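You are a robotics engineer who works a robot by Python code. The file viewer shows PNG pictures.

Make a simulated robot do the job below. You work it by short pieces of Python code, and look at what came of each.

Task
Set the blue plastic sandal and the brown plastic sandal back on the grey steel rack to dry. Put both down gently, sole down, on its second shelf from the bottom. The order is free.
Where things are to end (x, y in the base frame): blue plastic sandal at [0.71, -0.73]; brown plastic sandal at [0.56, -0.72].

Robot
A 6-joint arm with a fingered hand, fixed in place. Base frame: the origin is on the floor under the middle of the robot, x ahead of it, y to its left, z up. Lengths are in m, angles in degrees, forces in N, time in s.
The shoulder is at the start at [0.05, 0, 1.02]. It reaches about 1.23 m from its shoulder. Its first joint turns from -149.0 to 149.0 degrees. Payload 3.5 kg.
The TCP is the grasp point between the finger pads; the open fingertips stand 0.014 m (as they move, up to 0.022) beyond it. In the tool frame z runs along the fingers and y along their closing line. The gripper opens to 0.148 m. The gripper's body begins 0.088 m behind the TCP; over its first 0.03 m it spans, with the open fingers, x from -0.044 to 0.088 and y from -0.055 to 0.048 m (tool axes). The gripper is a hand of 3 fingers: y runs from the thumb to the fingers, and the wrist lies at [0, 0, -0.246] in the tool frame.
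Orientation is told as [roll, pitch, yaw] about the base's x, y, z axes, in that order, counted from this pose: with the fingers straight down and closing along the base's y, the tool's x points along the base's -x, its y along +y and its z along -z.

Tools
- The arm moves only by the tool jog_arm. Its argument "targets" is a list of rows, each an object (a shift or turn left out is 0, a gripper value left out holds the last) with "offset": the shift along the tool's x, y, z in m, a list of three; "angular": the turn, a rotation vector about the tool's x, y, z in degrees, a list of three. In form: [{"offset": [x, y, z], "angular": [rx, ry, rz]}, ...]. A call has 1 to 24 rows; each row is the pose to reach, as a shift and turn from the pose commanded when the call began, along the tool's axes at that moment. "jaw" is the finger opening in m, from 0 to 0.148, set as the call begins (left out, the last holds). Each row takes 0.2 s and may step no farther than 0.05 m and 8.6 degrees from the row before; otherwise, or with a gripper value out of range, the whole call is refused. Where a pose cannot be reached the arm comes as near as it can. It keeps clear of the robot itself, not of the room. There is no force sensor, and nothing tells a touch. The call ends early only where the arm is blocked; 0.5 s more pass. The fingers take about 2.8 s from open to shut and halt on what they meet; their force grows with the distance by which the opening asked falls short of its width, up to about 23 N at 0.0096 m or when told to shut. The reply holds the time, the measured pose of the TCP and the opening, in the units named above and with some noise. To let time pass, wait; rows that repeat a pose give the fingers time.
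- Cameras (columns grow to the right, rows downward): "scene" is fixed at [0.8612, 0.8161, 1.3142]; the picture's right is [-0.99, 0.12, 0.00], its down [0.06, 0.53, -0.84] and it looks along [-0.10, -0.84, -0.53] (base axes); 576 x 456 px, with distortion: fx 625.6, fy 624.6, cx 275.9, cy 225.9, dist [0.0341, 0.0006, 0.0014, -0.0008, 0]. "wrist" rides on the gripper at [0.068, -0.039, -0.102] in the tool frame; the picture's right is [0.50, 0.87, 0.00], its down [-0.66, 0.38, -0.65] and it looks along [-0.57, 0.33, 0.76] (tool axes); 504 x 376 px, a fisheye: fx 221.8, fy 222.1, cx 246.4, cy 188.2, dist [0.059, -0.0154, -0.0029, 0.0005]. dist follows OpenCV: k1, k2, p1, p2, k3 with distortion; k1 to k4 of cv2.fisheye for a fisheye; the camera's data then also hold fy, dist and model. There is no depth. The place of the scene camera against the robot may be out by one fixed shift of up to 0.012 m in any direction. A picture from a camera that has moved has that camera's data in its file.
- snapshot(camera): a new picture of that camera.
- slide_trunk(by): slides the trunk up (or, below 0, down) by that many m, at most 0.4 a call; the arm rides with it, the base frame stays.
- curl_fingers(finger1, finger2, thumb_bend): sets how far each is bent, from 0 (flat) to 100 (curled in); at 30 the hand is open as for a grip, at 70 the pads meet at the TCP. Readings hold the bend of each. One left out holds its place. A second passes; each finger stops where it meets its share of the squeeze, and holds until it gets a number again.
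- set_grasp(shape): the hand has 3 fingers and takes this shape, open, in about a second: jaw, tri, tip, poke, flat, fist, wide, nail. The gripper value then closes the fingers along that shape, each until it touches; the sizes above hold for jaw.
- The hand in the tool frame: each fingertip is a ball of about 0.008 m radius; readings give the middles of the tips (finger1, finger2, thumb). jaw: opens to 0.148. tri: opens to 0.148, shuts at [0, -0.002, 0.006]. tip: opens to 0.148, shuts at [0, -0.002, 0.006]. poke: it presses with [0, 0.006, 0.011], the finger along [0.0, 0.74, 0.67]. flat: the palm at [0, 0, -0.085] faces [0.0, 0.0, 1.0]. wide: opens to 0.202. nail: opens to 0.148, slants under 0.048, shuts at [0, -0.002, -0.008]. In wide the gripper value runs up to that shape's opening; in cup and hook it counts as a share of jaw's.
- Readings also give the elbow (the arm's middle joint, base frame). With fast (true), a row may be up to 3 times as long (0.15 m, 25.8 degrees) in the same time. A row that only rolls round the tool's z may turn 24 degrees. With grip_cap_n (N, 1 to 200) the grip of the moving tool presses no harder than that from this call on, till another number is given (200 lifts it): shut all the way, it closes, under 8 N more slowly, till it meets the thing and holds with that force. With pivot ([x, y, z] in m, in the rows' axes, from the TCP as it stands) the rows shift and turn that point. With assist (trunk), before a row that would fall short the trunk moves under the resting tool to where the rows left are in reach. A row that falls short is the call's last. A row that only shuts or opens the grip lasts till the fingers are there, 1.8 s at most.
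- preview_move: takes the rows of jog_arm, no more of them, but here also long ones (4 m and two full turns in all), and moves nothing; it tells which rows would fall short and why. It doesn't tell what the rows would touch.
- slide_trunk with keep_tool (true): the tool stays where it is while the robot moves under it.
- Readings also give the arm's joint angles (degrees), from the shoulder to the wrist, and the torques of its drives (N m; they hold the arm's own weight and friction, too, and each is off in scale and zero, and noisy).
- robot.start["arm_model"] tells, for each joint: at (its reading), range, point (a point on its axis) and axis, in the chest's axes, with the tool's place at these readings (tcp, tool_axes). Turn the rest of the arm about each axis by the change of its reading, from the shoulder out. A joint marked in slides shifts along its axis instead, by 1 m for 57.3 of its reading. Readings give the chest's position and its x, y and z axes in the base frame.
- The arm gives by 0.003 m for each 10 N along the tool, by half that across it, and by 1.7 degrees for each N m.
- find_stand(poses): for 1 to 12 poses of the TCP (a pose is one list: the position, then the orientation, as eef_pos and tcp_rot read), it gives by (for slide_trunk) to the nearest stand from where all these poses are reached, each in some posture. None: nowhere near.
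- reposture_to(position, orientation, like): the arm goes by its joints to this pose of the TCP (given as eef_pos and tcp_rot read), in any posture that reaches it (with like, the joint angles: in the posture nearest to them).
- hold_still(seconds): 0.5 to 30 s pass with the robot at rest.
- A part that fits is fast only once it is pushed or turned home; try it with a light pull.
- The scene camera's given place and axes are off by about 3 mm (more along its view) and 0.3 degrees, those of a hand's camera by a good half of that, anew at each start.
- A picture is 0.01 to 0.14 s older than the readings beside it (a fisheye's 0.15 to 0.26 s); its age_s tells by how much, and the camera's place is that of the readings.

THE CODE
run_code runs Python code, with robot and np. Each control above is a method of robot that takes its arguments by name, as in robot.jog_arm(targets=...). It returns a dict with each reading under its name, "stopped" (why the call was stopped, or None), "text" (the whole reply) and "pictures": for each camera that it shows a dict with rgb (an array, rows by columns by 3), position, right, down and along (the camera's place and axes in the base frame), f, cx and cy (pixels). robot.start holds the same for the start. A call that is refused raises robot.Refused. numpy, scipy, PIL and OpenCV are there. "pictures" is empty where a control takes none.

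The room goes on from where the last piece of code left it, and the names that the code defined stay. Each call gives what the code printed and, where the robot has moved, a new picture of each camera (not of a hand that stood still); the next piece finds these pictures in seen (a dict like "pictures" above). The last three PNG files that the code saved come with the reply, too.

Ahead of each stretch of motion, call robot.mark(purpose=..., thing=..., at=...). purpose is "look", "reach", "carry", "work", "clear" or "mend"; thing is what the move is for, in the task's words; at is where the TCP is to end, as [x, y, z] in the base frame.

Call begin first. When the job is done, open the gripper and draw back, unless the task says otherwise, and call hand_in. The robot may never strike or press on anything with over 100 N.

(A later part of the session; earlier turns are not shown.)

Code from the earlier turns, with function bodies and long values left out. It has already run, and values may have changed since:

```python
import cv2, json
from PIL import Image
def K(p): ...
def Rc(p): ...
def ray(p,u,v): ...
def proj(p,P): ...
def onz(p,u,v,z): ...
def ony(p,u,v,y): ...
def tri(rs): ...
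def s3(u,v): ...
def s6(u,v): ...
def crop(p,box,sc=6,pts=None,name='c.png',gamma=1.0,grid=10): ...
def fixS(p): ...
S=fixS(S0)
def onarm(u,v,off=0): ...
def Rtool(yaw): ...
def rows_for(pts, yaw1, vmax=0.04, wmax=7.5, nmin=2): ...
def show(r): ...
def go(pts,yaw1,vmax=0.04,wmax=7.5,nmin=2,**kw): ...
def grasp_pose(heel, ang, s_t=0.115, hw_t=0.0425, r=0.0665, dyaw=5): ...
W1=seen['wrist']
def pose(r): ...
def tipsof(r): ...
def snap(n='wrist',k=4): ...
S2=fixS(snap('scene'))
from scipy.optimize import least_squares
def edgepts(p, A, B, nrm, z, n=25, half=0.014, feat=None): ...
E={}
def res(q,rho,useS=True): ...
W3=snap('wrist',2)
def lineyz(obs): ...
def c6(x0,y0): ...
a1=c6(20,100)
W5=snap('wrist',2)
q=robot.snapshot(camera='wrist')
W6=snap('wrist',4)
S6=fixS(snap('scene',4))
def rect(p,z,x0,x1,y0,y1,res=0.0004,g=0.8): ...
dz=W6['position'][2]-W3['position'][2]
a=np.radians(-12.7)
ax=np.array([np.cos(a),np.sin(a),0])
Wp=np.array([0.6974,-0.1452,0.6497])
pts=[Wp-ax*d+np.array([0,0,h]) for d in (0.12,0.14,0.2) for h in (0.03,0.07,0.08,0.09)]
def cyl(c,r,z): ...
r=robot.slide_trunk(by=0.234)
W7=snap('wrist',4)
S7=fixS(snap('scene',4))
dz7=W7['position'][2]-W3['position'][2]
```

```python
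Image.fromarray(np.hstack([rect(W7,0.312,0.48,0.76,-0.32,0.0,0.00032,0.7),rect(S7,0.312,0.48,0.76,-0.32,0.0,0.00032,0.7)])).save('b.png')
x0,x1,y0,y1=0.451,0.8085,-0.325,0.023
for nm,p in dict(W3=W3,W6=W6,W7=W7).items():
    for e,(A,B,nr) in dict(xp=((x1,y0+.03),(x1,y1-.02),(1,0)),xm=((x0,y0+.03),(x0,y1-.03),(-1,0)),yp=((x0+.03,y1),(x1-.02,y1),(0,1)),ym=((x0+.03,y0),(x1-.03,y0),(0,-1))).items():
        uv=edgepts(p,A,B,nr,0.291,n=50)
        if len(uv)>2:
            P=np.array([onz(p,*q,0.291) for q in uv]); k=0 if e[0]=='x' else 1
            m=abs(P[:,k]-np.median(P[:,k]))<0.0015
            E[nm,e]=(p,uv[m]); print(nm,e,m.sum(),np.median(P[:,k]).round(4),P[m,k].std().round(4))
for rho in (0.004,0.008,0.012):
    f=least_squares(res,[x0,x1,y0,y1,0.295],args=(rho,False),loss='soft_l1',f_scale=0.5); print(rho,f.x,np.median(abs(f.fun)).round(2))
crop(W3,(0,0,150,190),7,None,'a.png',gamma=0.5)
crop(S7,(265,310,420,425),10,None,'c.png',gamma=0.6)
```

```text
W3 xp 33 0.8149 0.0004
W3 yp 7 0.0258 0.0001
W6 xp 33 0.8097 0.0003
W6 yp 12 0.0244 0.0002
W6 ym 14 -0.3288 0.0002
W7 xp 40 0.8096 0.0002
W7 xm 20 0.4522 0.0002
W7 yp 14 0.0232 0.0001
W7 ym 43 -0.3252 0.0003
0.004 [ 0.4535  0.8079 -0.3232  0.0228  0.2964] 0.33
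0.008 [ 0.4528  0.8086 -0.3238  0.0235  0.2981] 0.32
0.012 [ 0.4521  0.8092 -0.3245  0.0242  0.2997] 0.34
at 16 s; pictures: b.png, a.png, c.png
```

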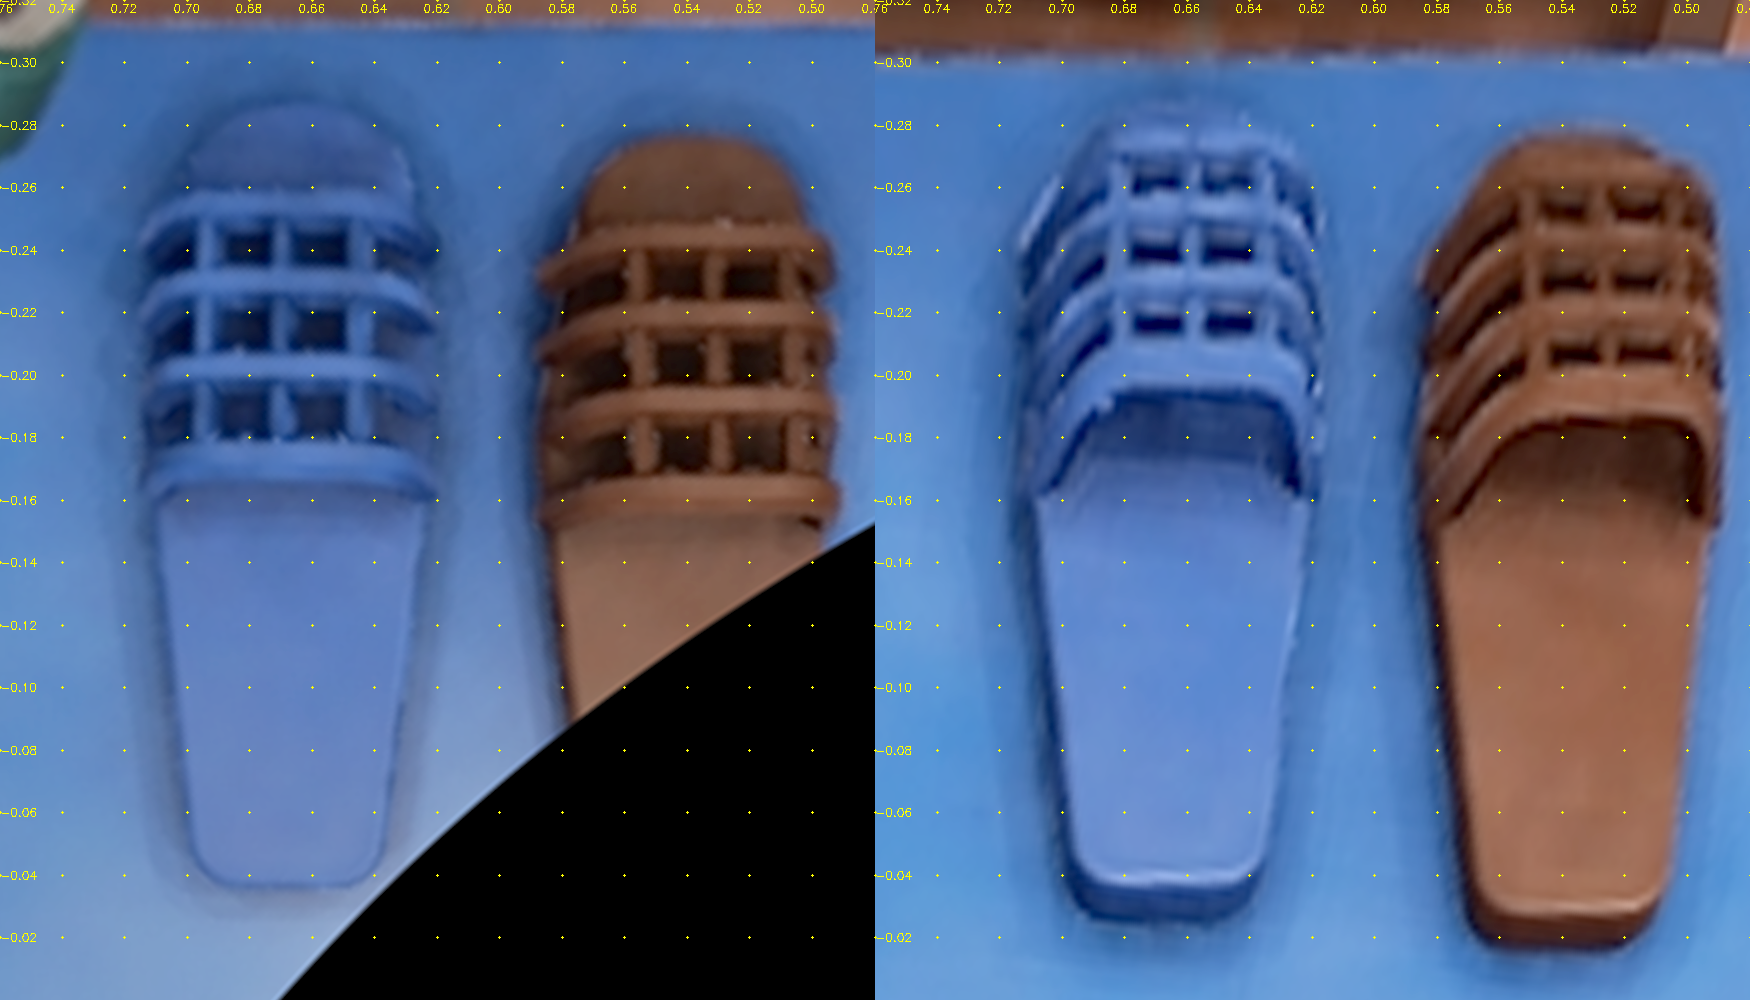

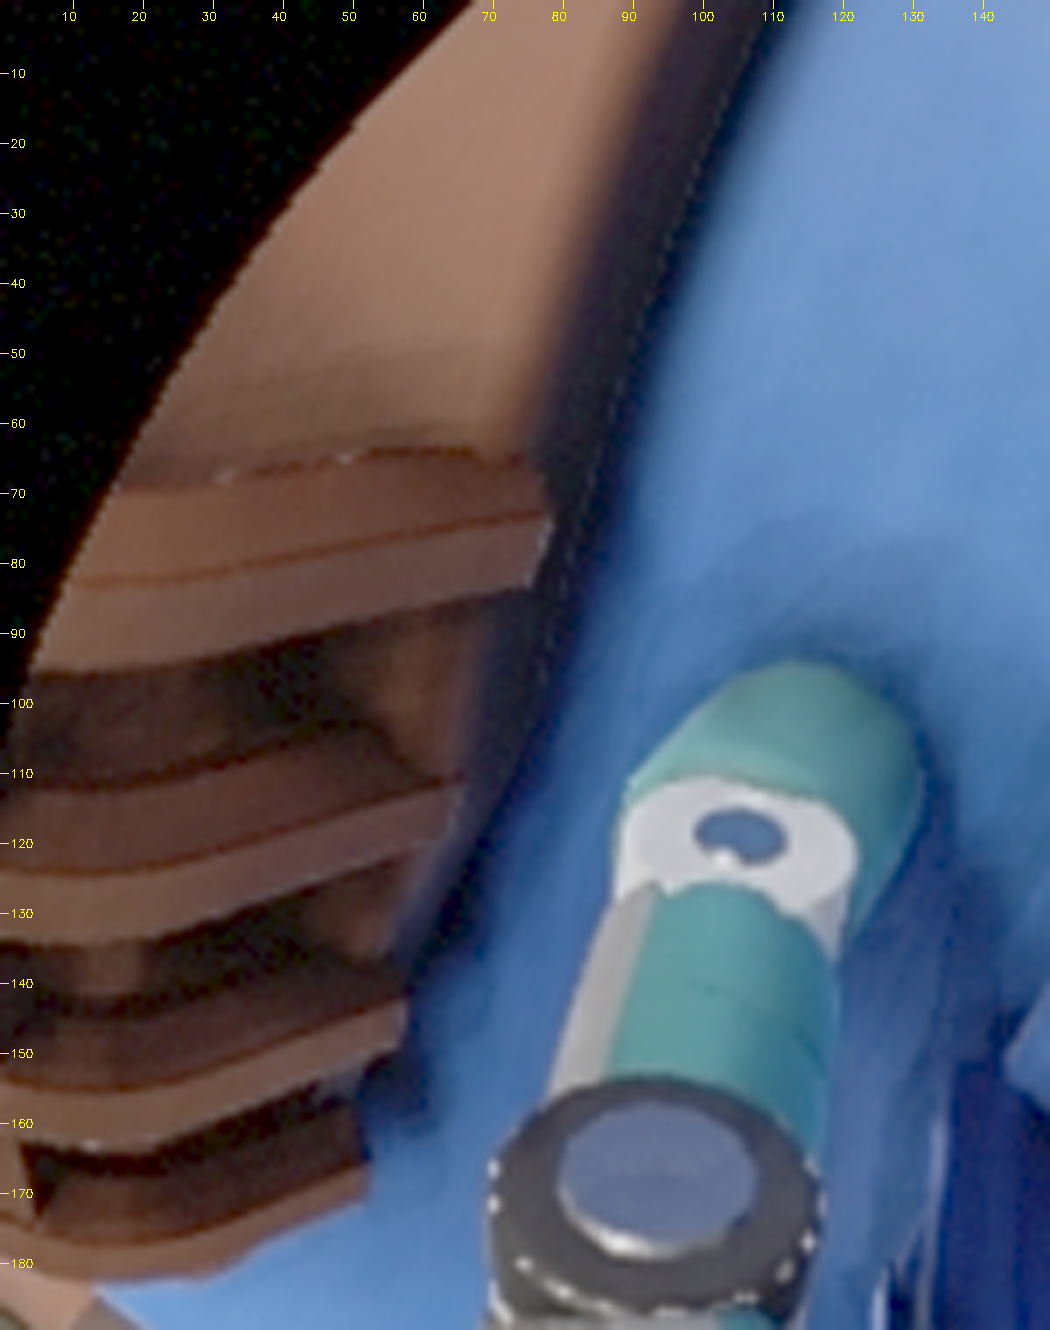

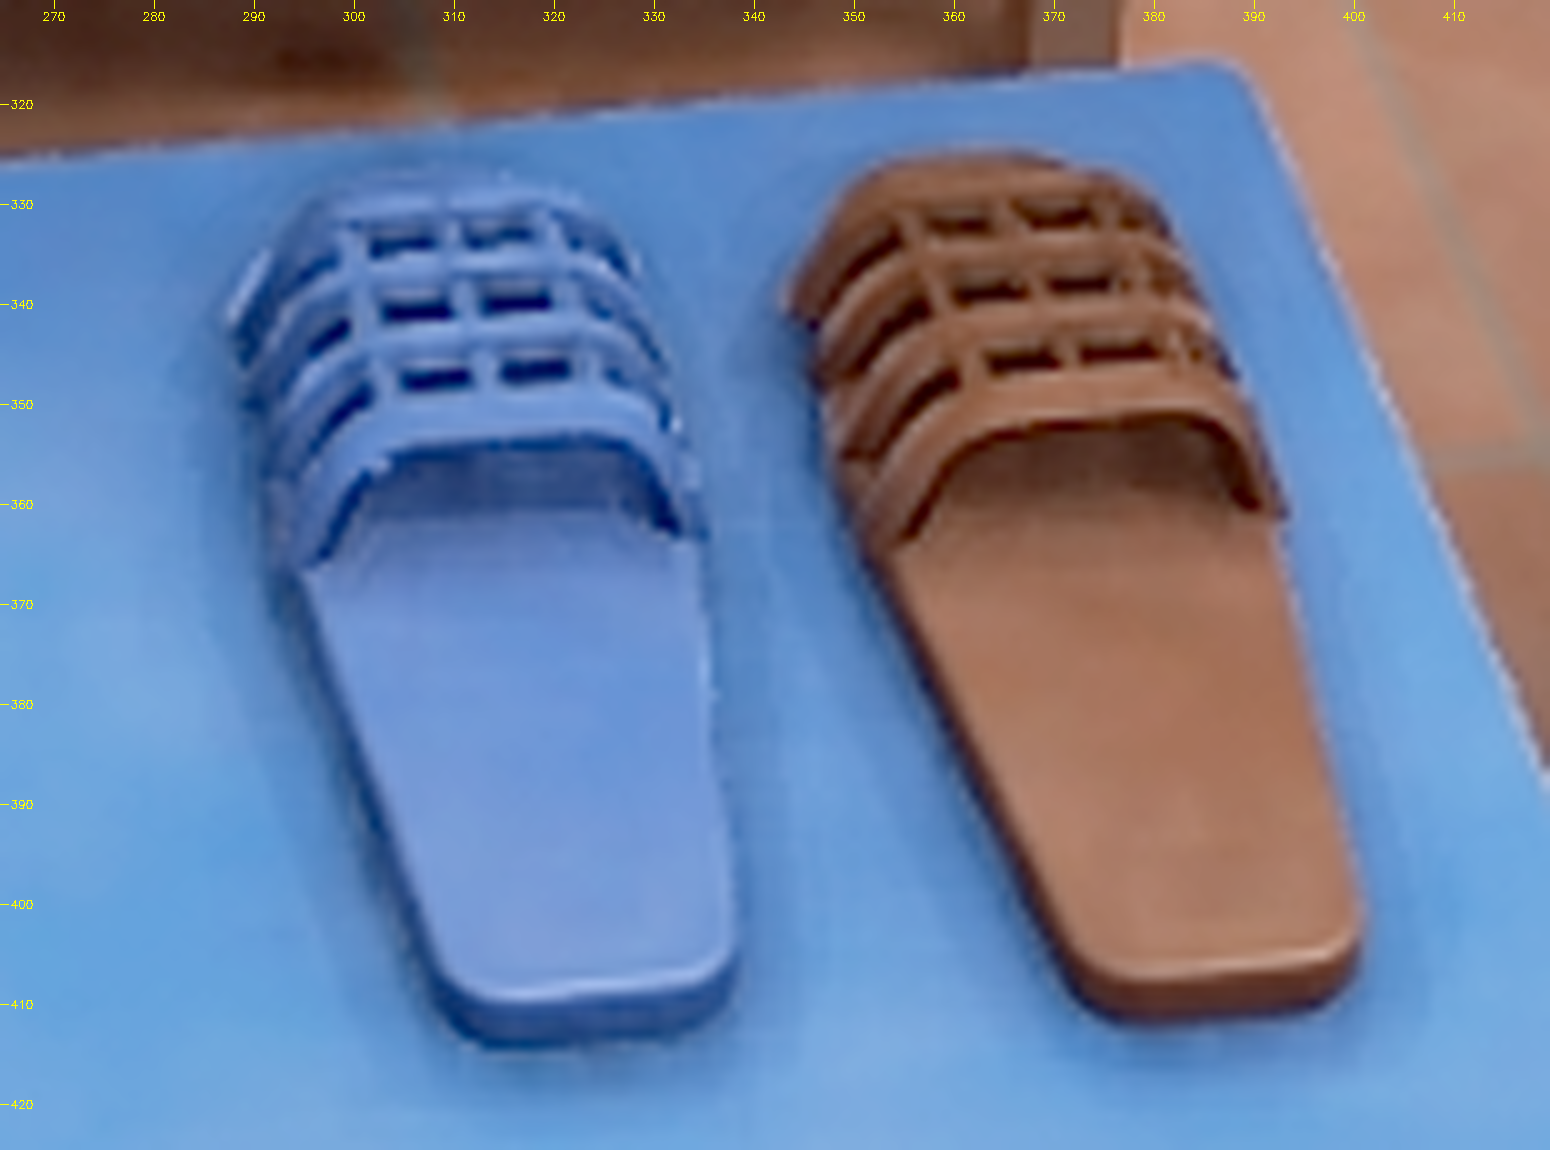

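```python
gB2=np.array([0.6835,-0.1385]); yB2=-85.5
robot.mark(purpose='mend',thing='blue plastic sandal',at=[0.6835,-0.1385,0.312])
# measured TCP ran about (+0.001,+0.0012) off my commanded value
r=go([gB2-np.array([0.001,0.0012])],yB2,nmin=5,jaw=0.148); show(r)
r=robot.slide_trunk(by=0.3122-0.5890); show(r); print(tipsof(r)); R8=r
W8=snap('wrist',4); S8=fixS(snap('scene',4)); print(W8['position'])
crop(W8,(0,0,504,330),3,tipsof(r),'a.png',gamma=0.55,grid=20)
crop(S8,(265,310,380,425),10,tipsof(r),'c.png',gamma=0.6)
Image.fromarray(rect(W8,0.3135,0.54,0.78,-0.28,0.0,0.0003,0.55)).save('b.png')
```

```text
t 17.1
stopped None
eef_pos [0.6854, -0.1383, 0.5886]
tcp_rot [0.1, 0.1, -85.4]
gripper_width 0.1468
bend [30.0, 30.0, 31.0]
fingertips [[0.0711, 0.0406, 0.0065], [-0.0711, 0.0409, 0.006], [-0.0006, -0.0822, 0.0056]]
joint angles [12.3, 0.0, 6.1, 5.8, 0.1, -89.9, -16.9]
joint torques [0.59, -0.04, 0.38, 0.34, 0.05, -0.04, 0.01]
chest position [-0.0002, -0.001, 0.8347]
t 20.6
stopped None
eef_pos [0.6833, -0.1379, 0.3124]
tcp_rot [0.1, 0.2, -85.4]
gripper_width 0.1465
bend [29.0, 30.0, 31.0]
fingertips [[0.0707, 0.0427, 0.0067], [-0.0711, 0.0409, 0.006], [-0.0006, -0.0822, 0.0056]]
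joint angles [12.3, 0.0, 6.1, 5.8, 0.1, -89.9, -16.9]
joint torques [-0.14, -0.05, 0.37, 0.27, 0.02, -0.08, -0.01]
chest position [0.0002, -0.0006, 0.5574]
[[ 0.7202 -0.064   0.306 ]
 [ 0.7298 -0.2055  0.3062]
 [ 0.6014 -0.1451  0.3067]]
[ 0.6391 -0.0733  0.4145]
at 21 s; pictures: scene, wrist, a.png, c.png, b.png
```

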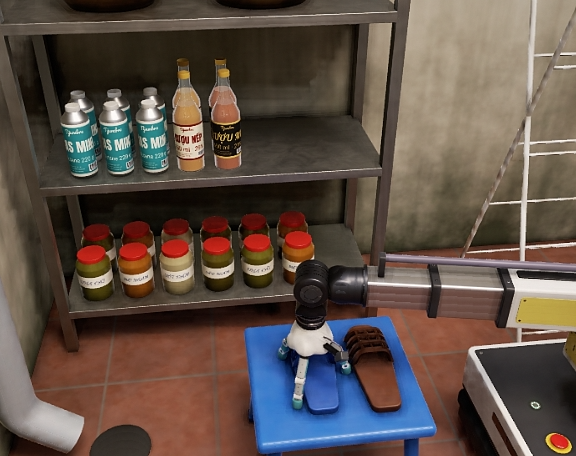

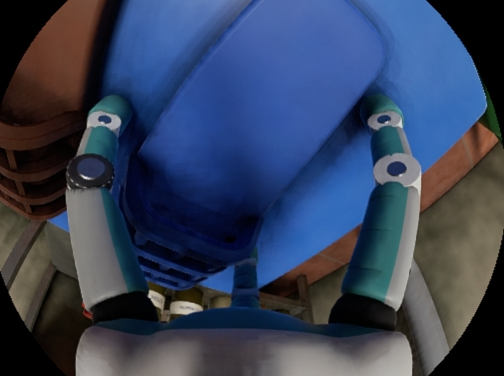

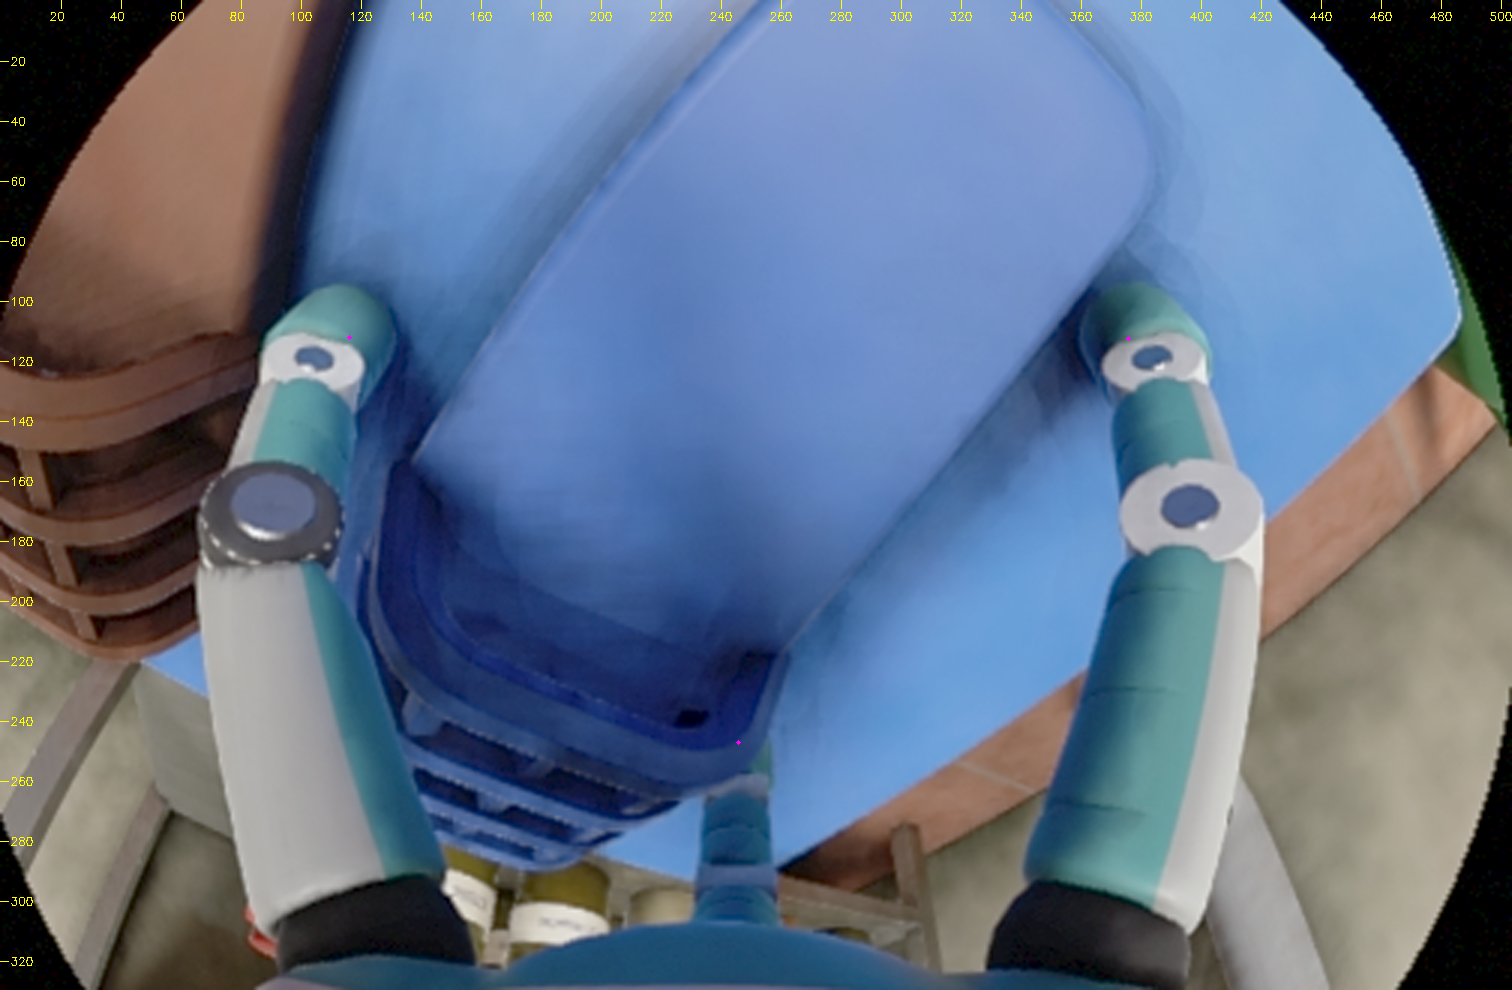

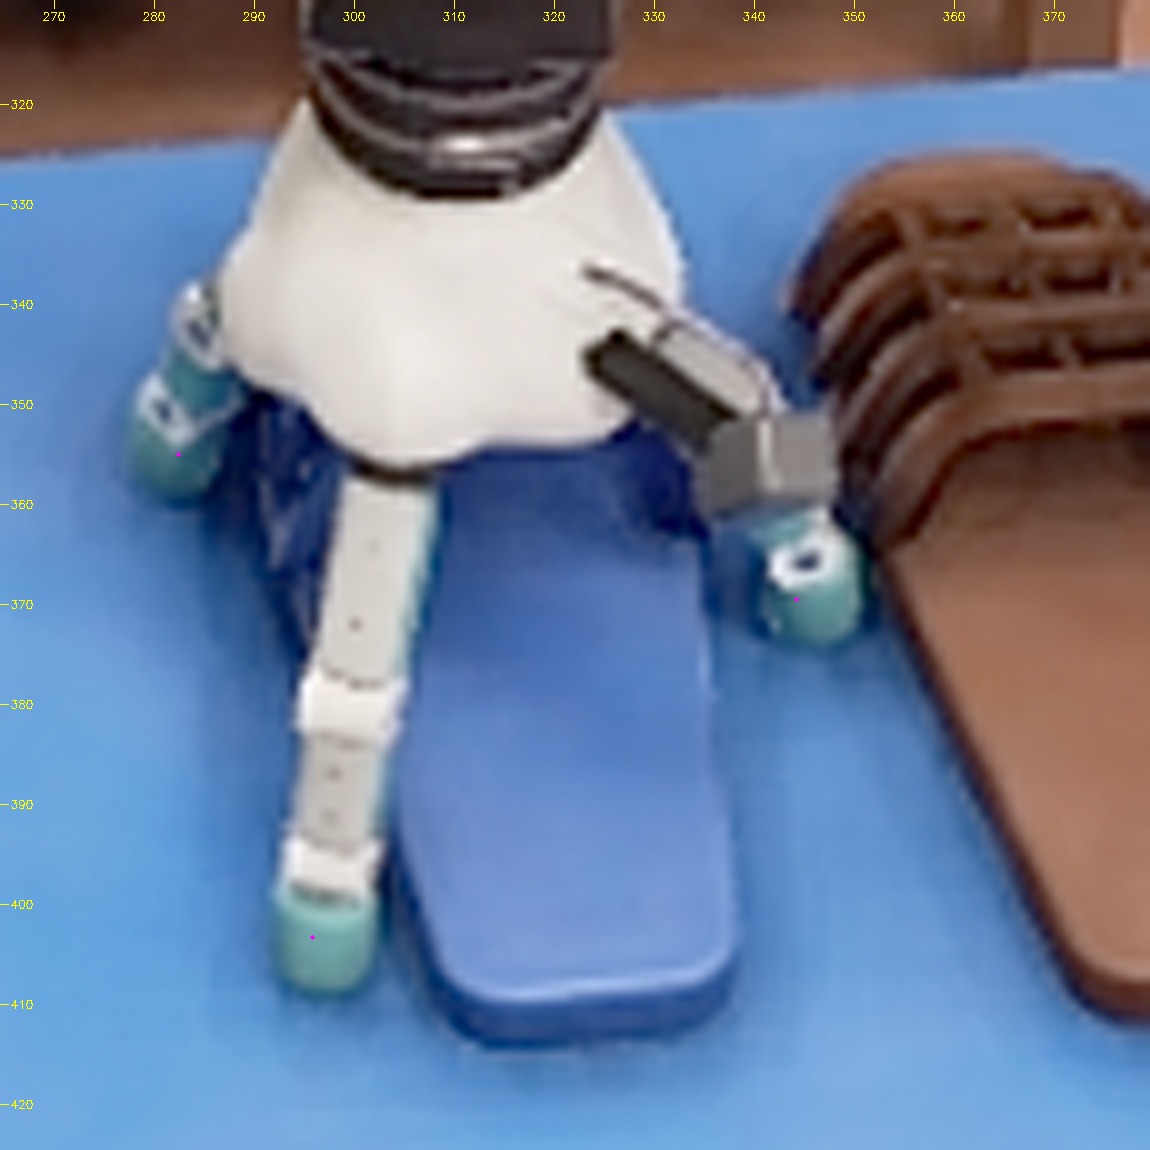

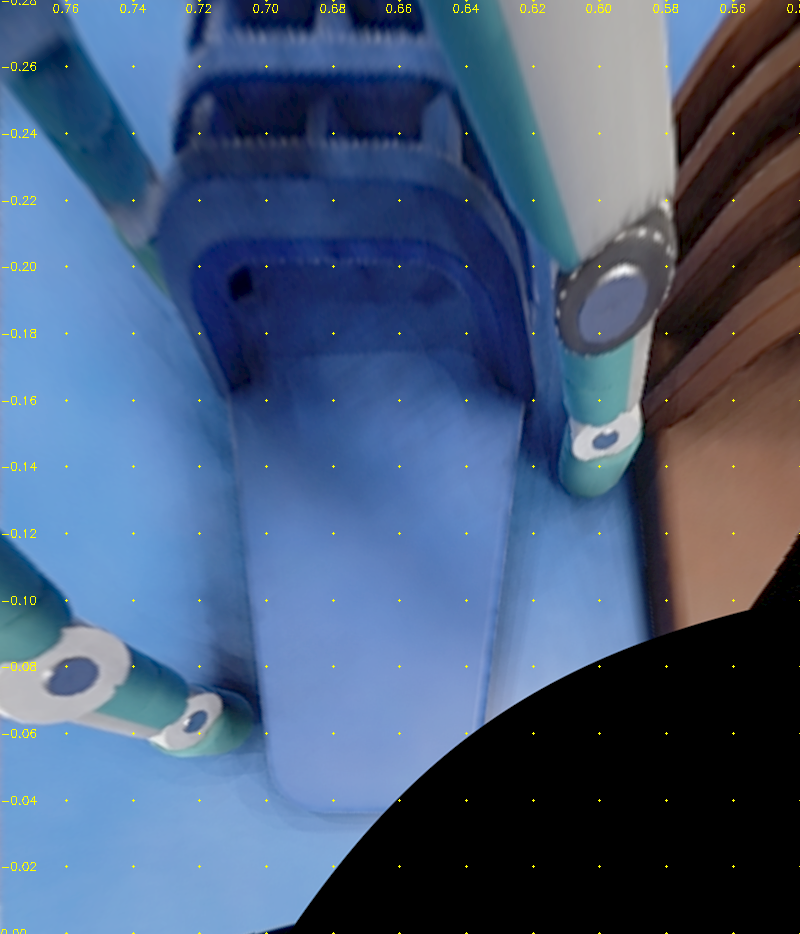

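```python
r=robot.curl_fingers(finger1=40,finger2=40,thumb_bend=47); show(r); print(tipsof(r)); print(r['text'])
W9=snap('wrist',3); S9=fixS(snap('scene',3)); print(W9['position'])
crop(W9,(0,0,504,330),3,tipsof(r),'a.png',gamma=0.55,grid=20)
crop(S9,(265,310,380,425),10,tipsof(r),'c.png',gamma=0.6)
Image.fromarray(np.hstack([rect(W8,0.3135,0.56,0.78,-0.28,0.0,0.0003,0.55),rect(W9,0.3135,0.56,0.78,-0.28,0.0,0.0003,0.55)])).save('b.png')
```

```text
t 21.4
stopped None
eef_pos [0.6832, -0.1379, 0.3123]
tcp_rot [0.0, 0.1, -85.4]
gripper_width 0.1274
bend [30.0, 30.0, 31.0]
fingertips [[0.0719, 0.0418, 0.0042], [-0.0712, 0.0408, 0.0046], [0.0013, -0.0819, 0.0054]]
joint angles [12.3, 0.0, 6.1, 5.8, 0.0, -90.0, -16.9]
joint torques [-0.27, -0.04, 0.0, -0.09, 0.04, 0.06, -0.02]
chest position [0.0003, -0.0007, 0.5574]
[[ 0.7191 -0.0629  0.3082]
 [ 0.7296 -0.2056  0.3076]
 [ 0.6015 -0.1432  0.3069]]
t: 21.4
eef_pos: [0.6832, -0.1379, 0.3123]
tcp_rot: [0.0, 0.1, -85.4]
gripper_width: 0.1274
shape: fingers
bend: [30.0, 30.0, 31.0]
fingertips: [[0.0719, 0.0418, 0.0042], [-0.0712, 0.0408, 0.0046], [0.0013, -0.0819, 0.0054]]
joint angles: [12.3, 0.0, 6.1, 5.8, 0.0, -90.0, -16.9]
joint torques: [-0.27, -0.04, 0.0, -0.09, 0.04, 0.06, -0.02]
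elbow: [0.5847, -0.1171, 0.5563]
trunk travel left (down, up): [-0.073, 0.897]
chest position: [0.0003, -0.0007, 0.5574]
chest axes: [[1.0, 0.0, 0.0001], [0.0, 1.0, -0.0001], [-0.0001, 0.0001, 1.0]]
[ 0.6392 -0.0732  0.4144]
at 21 s; pictures: scene, wrist, a.png, c.png, b.png
```

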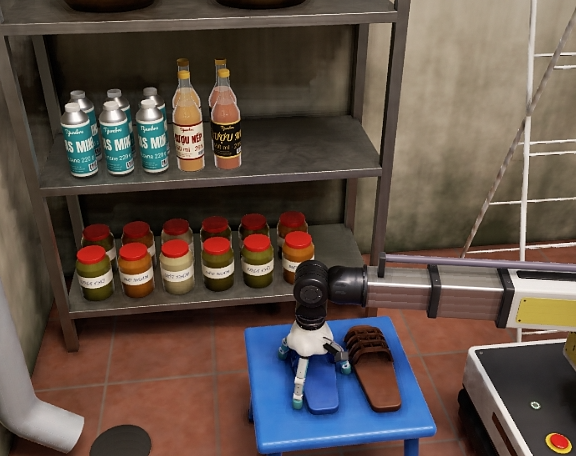

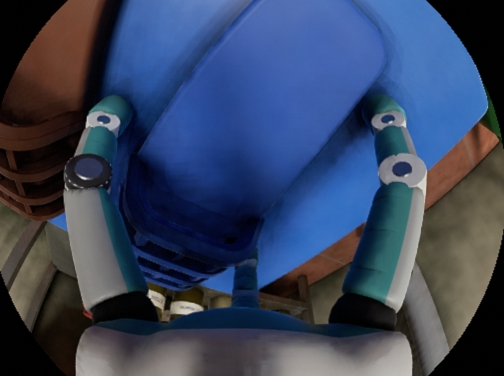

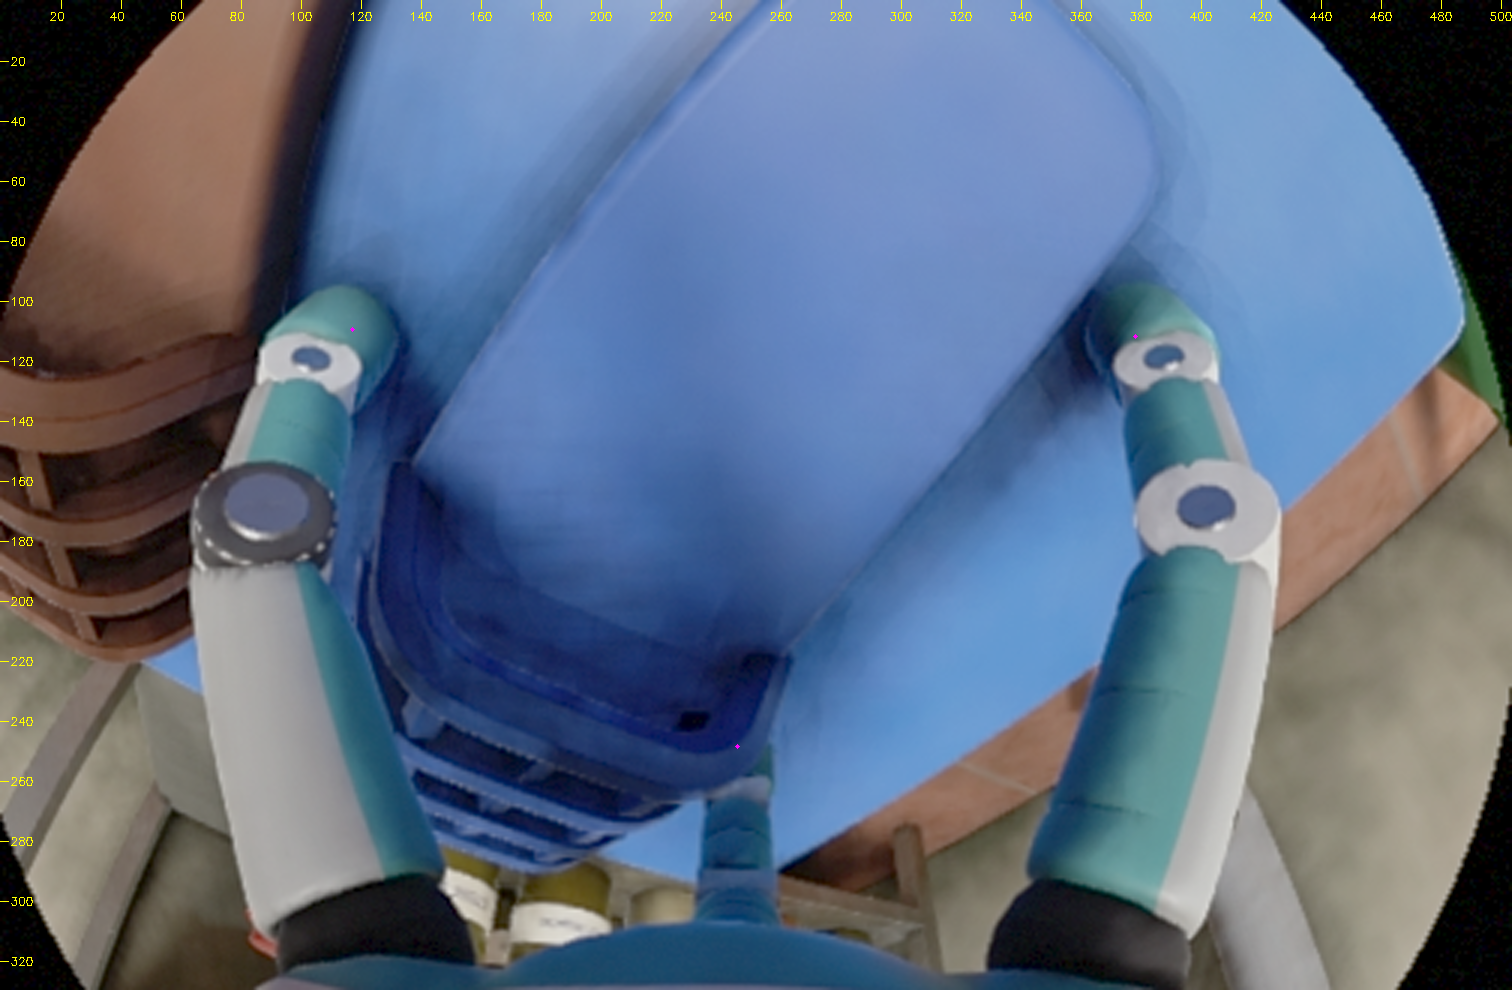

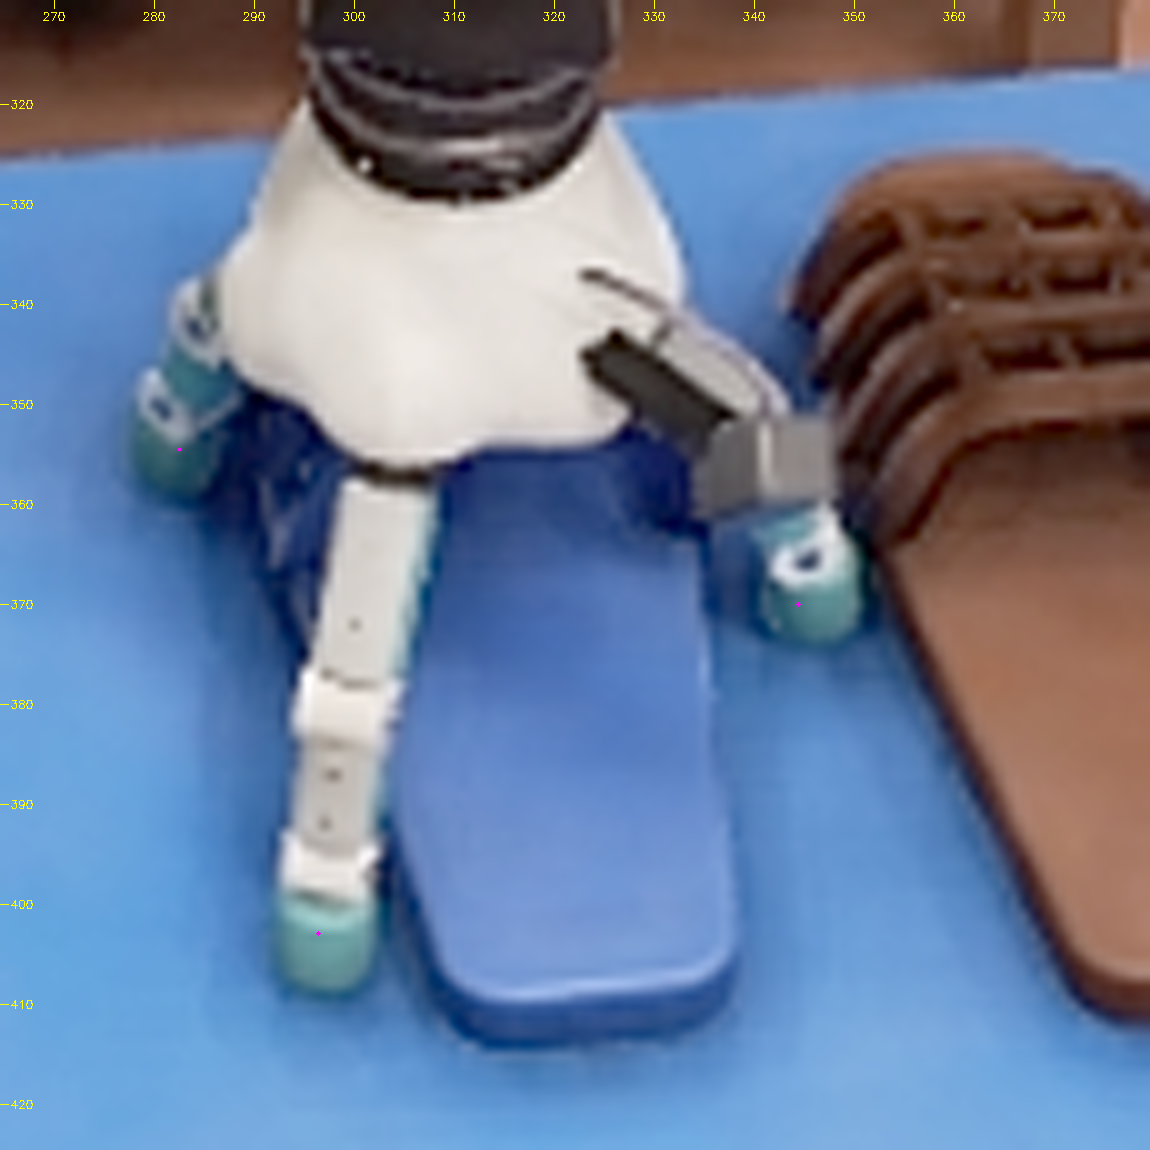

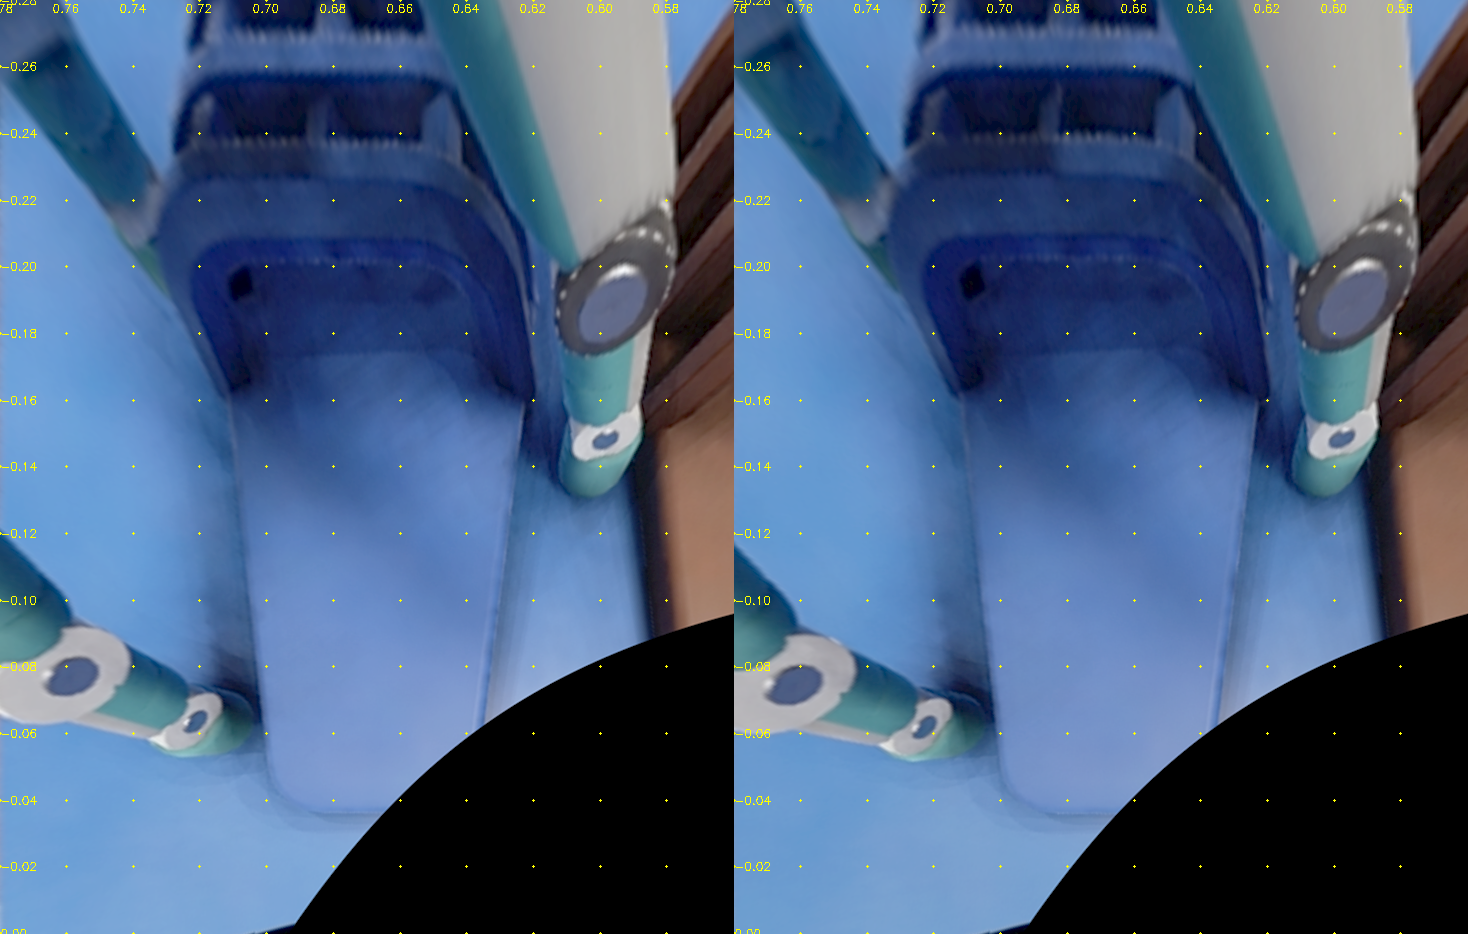

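```python
r=robot.hold_still(seconds=0.6); show(r); print(tipsof(r))
W9=snap('wrist',3); print(W9['position'])
crop(W9,(0,0,504,330),3,tipsof(r),'a.png',gamma=0.55,grid=20)
```

```text
t 22.0
stopped None
eef_pos [0.6833, -0.1378, 0.3123]
tcp_rot [0.0, 0.0, -85.4]
gripper_width 0.1275
bend [29.0, 30.0, 31.0]
fingertips [[0.0719, 0.0418, 0.0042], [-0.0712, 0.0408, 0.0046], [0.0013, -0.0819, 0.0054]]
joint angles [12.3, 0.0, 6.1, 5.8, -0.1, -90.0, -16.9]
joint torques [0.03, -0.05, -0.02, 0.25, 0.09, 0.06, 0.02]
chest position [0.0003, -0.0007, 0.5574]
[[ 0.7192 -0.0628  0.3081]
 [ 0.7297 -0.2055  0.3077]
 [ 0.6016 -0.1431  0.3069]]
[ 0.6392 -0.0731  0.4144]
at 22 s; pictures: scene, wrist, a.png
```

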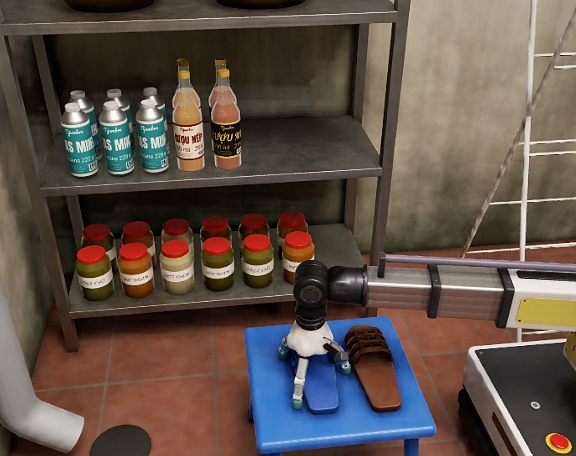

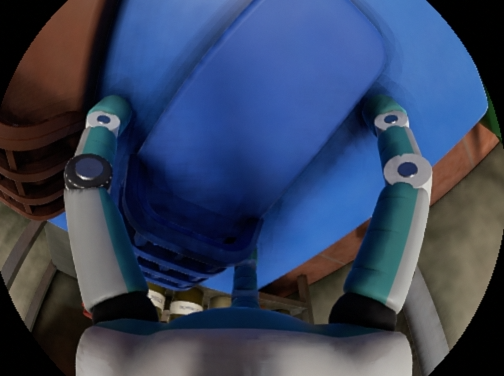

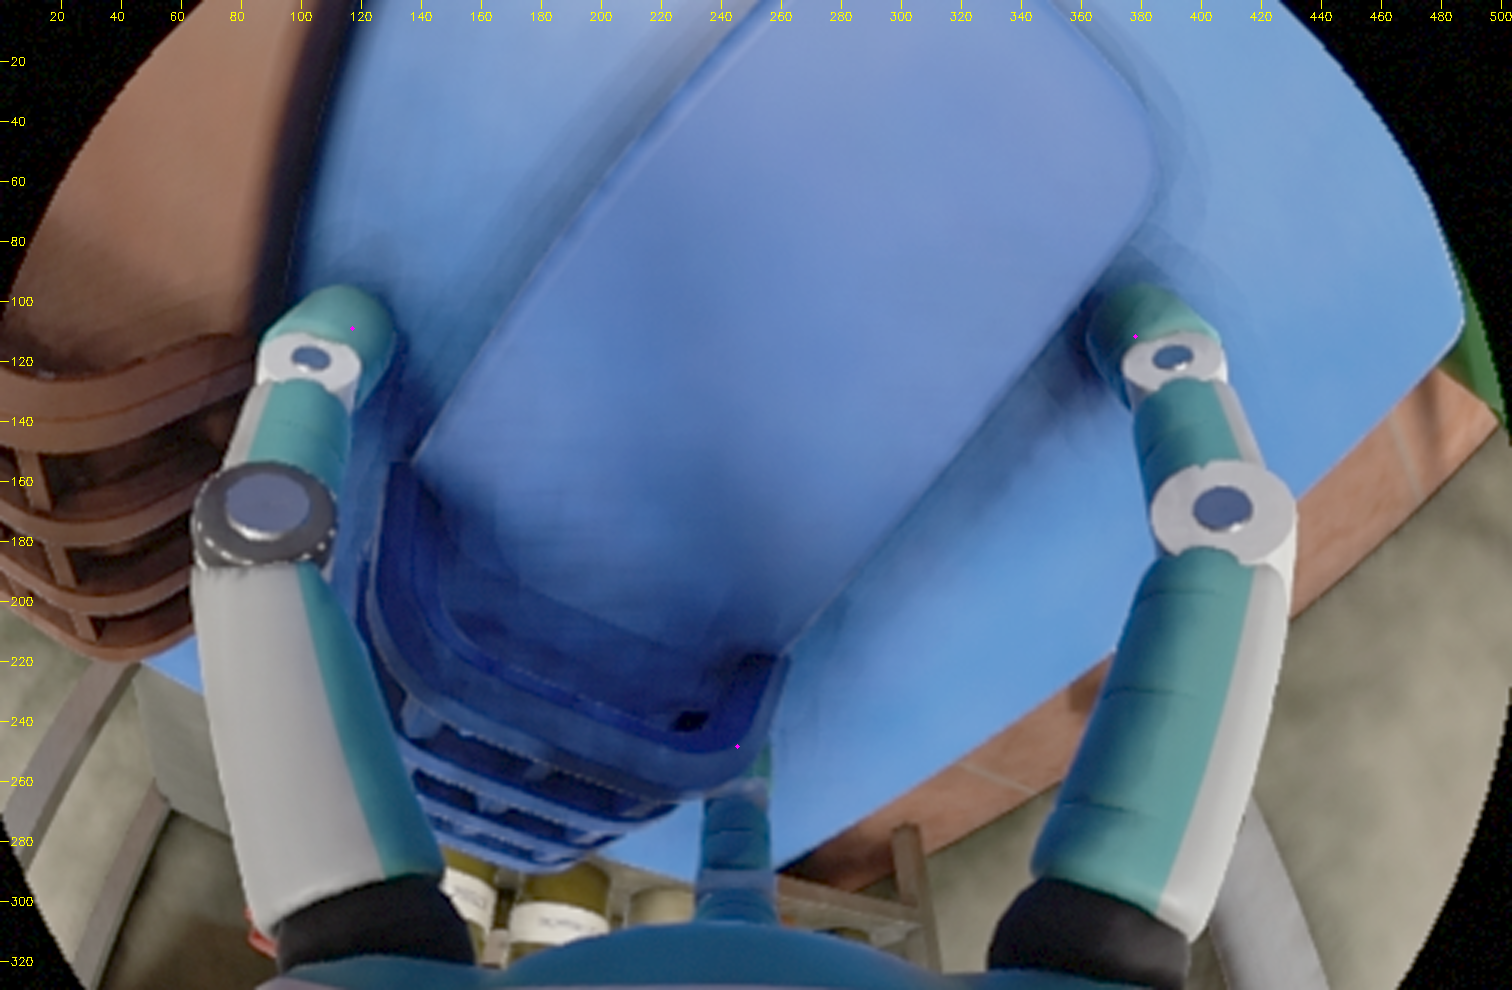

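```python
r=robot.slide_trunk(by=0.0055); show(r); print(tipsof(r))
W10=snap('wrist',3); print(W10['position'])
crop(W10,(0,0,504,330),3,tipsof(r),'a.png',gamma=0.55,grid=20)
for nm,p in dict(W3=W3,W8=W8,W9=W9,W10=W10).items():
    for e,(A,B,nr) in dict(xp=((x1,y0+.03),(x1,y1-.02),(1,0)),ym=((x0+.03,y0),(x1-.03,y0),(0,-1))).items():
        uv=edgepts(p,A,B,nr,0.295,n=50)
        if len(uv)>2:
            P=np.array([onz(p,*q,0.295) for q in uv]); k=0 if e[0]=='x' else 1; print(nm,e,len(P),np.median(P[:,k]).round(4),p['position'])
```

```text
t 22.6
stopped None
eef_pos [0.6835, -0.137, 0.3184]
tcp_rot [0.1, 0.1, -85.4]
gripper_width 0.1269
bend [29.0, 30.0, 31.0]
fingertips [[0.0719, 0.0418, 0.0042], [-0.0712, 0.0408, 0.0046], [-0.0003, -0.0811, 0.0047]]
joint angles [12.3, 0.0, 6.1, 5.8, 0.1, -89.9, -16.9]
joint torques [0.51, -0.05, 0.03, -0.11, 0.12, 0.04, -0.03]
chest position [-0.0002, -0.0001, 0.5628]
[[ 0.7194 -0.062   0.3144]
 [ 0.7299 -0.2047  0.3137]
 [ 0.6027 -0.1438  0.3136]]
[ 0.6386 -0.0737  0.4199]
W3 xp 32 0.8095 [ 0.6447 -0.0862  0.4173]
W3 ym 11 -0.3264 [ 0.6447 -0.0862  0.4173]
W8 xp 35 0.8075 [ 0.6391 -0.0733  0.4145]
W8 ym 10 -0.3251 [ 0.6391 -0.0733  0.4145]
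W9 xp 34 0.8083 [ 0.6392 -0.0731  0.4144]
W9 ym 10 -0.3262 [ 0.6392 -0.0731  0.4144]
W10 xp 36 0.8123 [ 0.6386 -0.0737  0.4199]
at 23 s; pictures: scene, wrist, a.png
```

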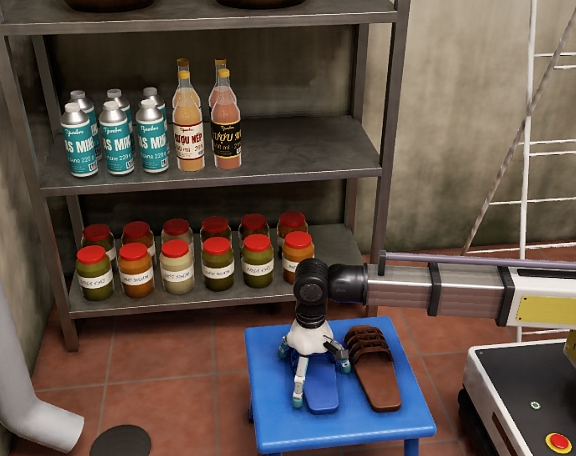

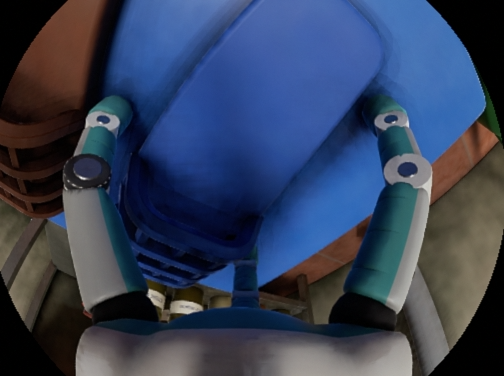

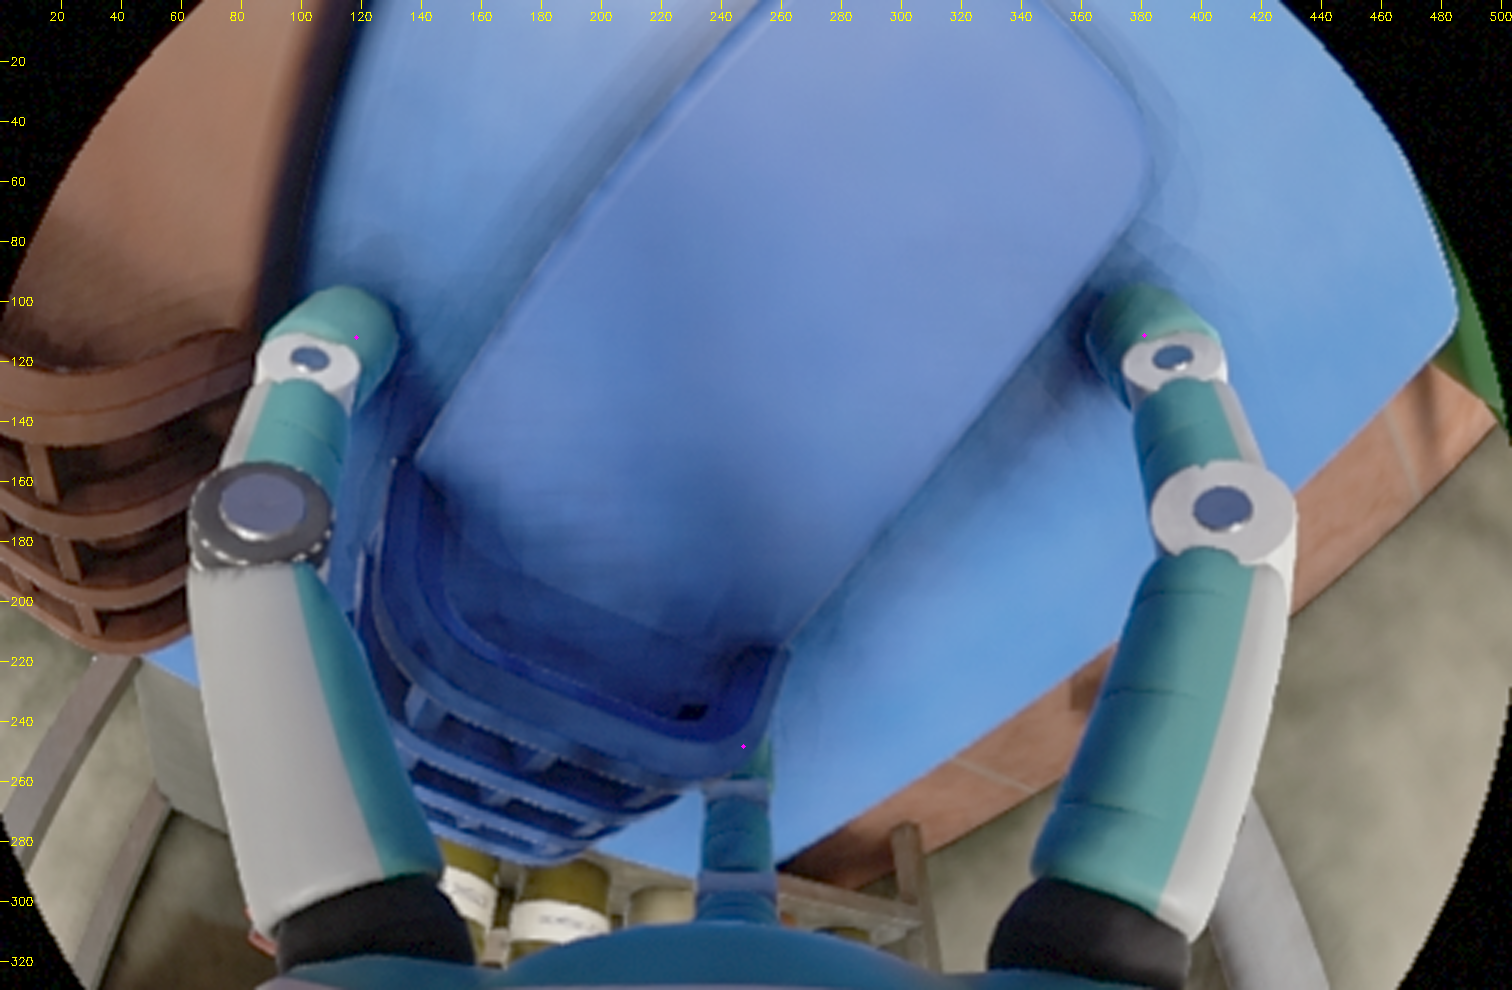

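```python
r=robot.curl_fingers(finger1=40,finger2=40,thumb_bend=47); show(r); print(tipsof(r))
W11=snap('wrist',3); S11=fixS(snap('scene',3)); print(W11['position'])
crop(W11,(0,0,504,330),3,tipsof(r),'a.png',gamma=0.55,grid=20)
crop(S11,(265,310,380,425),10,tipsof(r),'c.png',gamma=0.6)
```

```text
t 23.9
stopped None
eef_pos [0.6834, -0.1371, 0.318]
tcp_rot [0.1, 0.2, -85.4]
gripper_width 0.0984
bend [39.0, 37.0, 36.0]
fingertips [[0.0566, 0.0327, 0.0061], [-0.0584, 0.0345, 0.006], [-0.0003, -0.0644, 0.0077]]
joint angles [12.3, 0.0, 6.1, 5.8, 0.1, -89.9, -16.9]
joint torques [0.25, -0.04, 0.18, 0.17, 0.13, -0.04, -0.01]
chest position [-0.0002, -0.0001, 0.5625]
[[ 0.7115 -0.078   0.3122]
 [ 0.7225 -0.1925  0.3119]
 [ 0.6192 -0.1425  0.3102]]
[ 0.6386 -0.0738  0.4195]
at 24 s; pictures: scene, wrist, a.png, c.png
```

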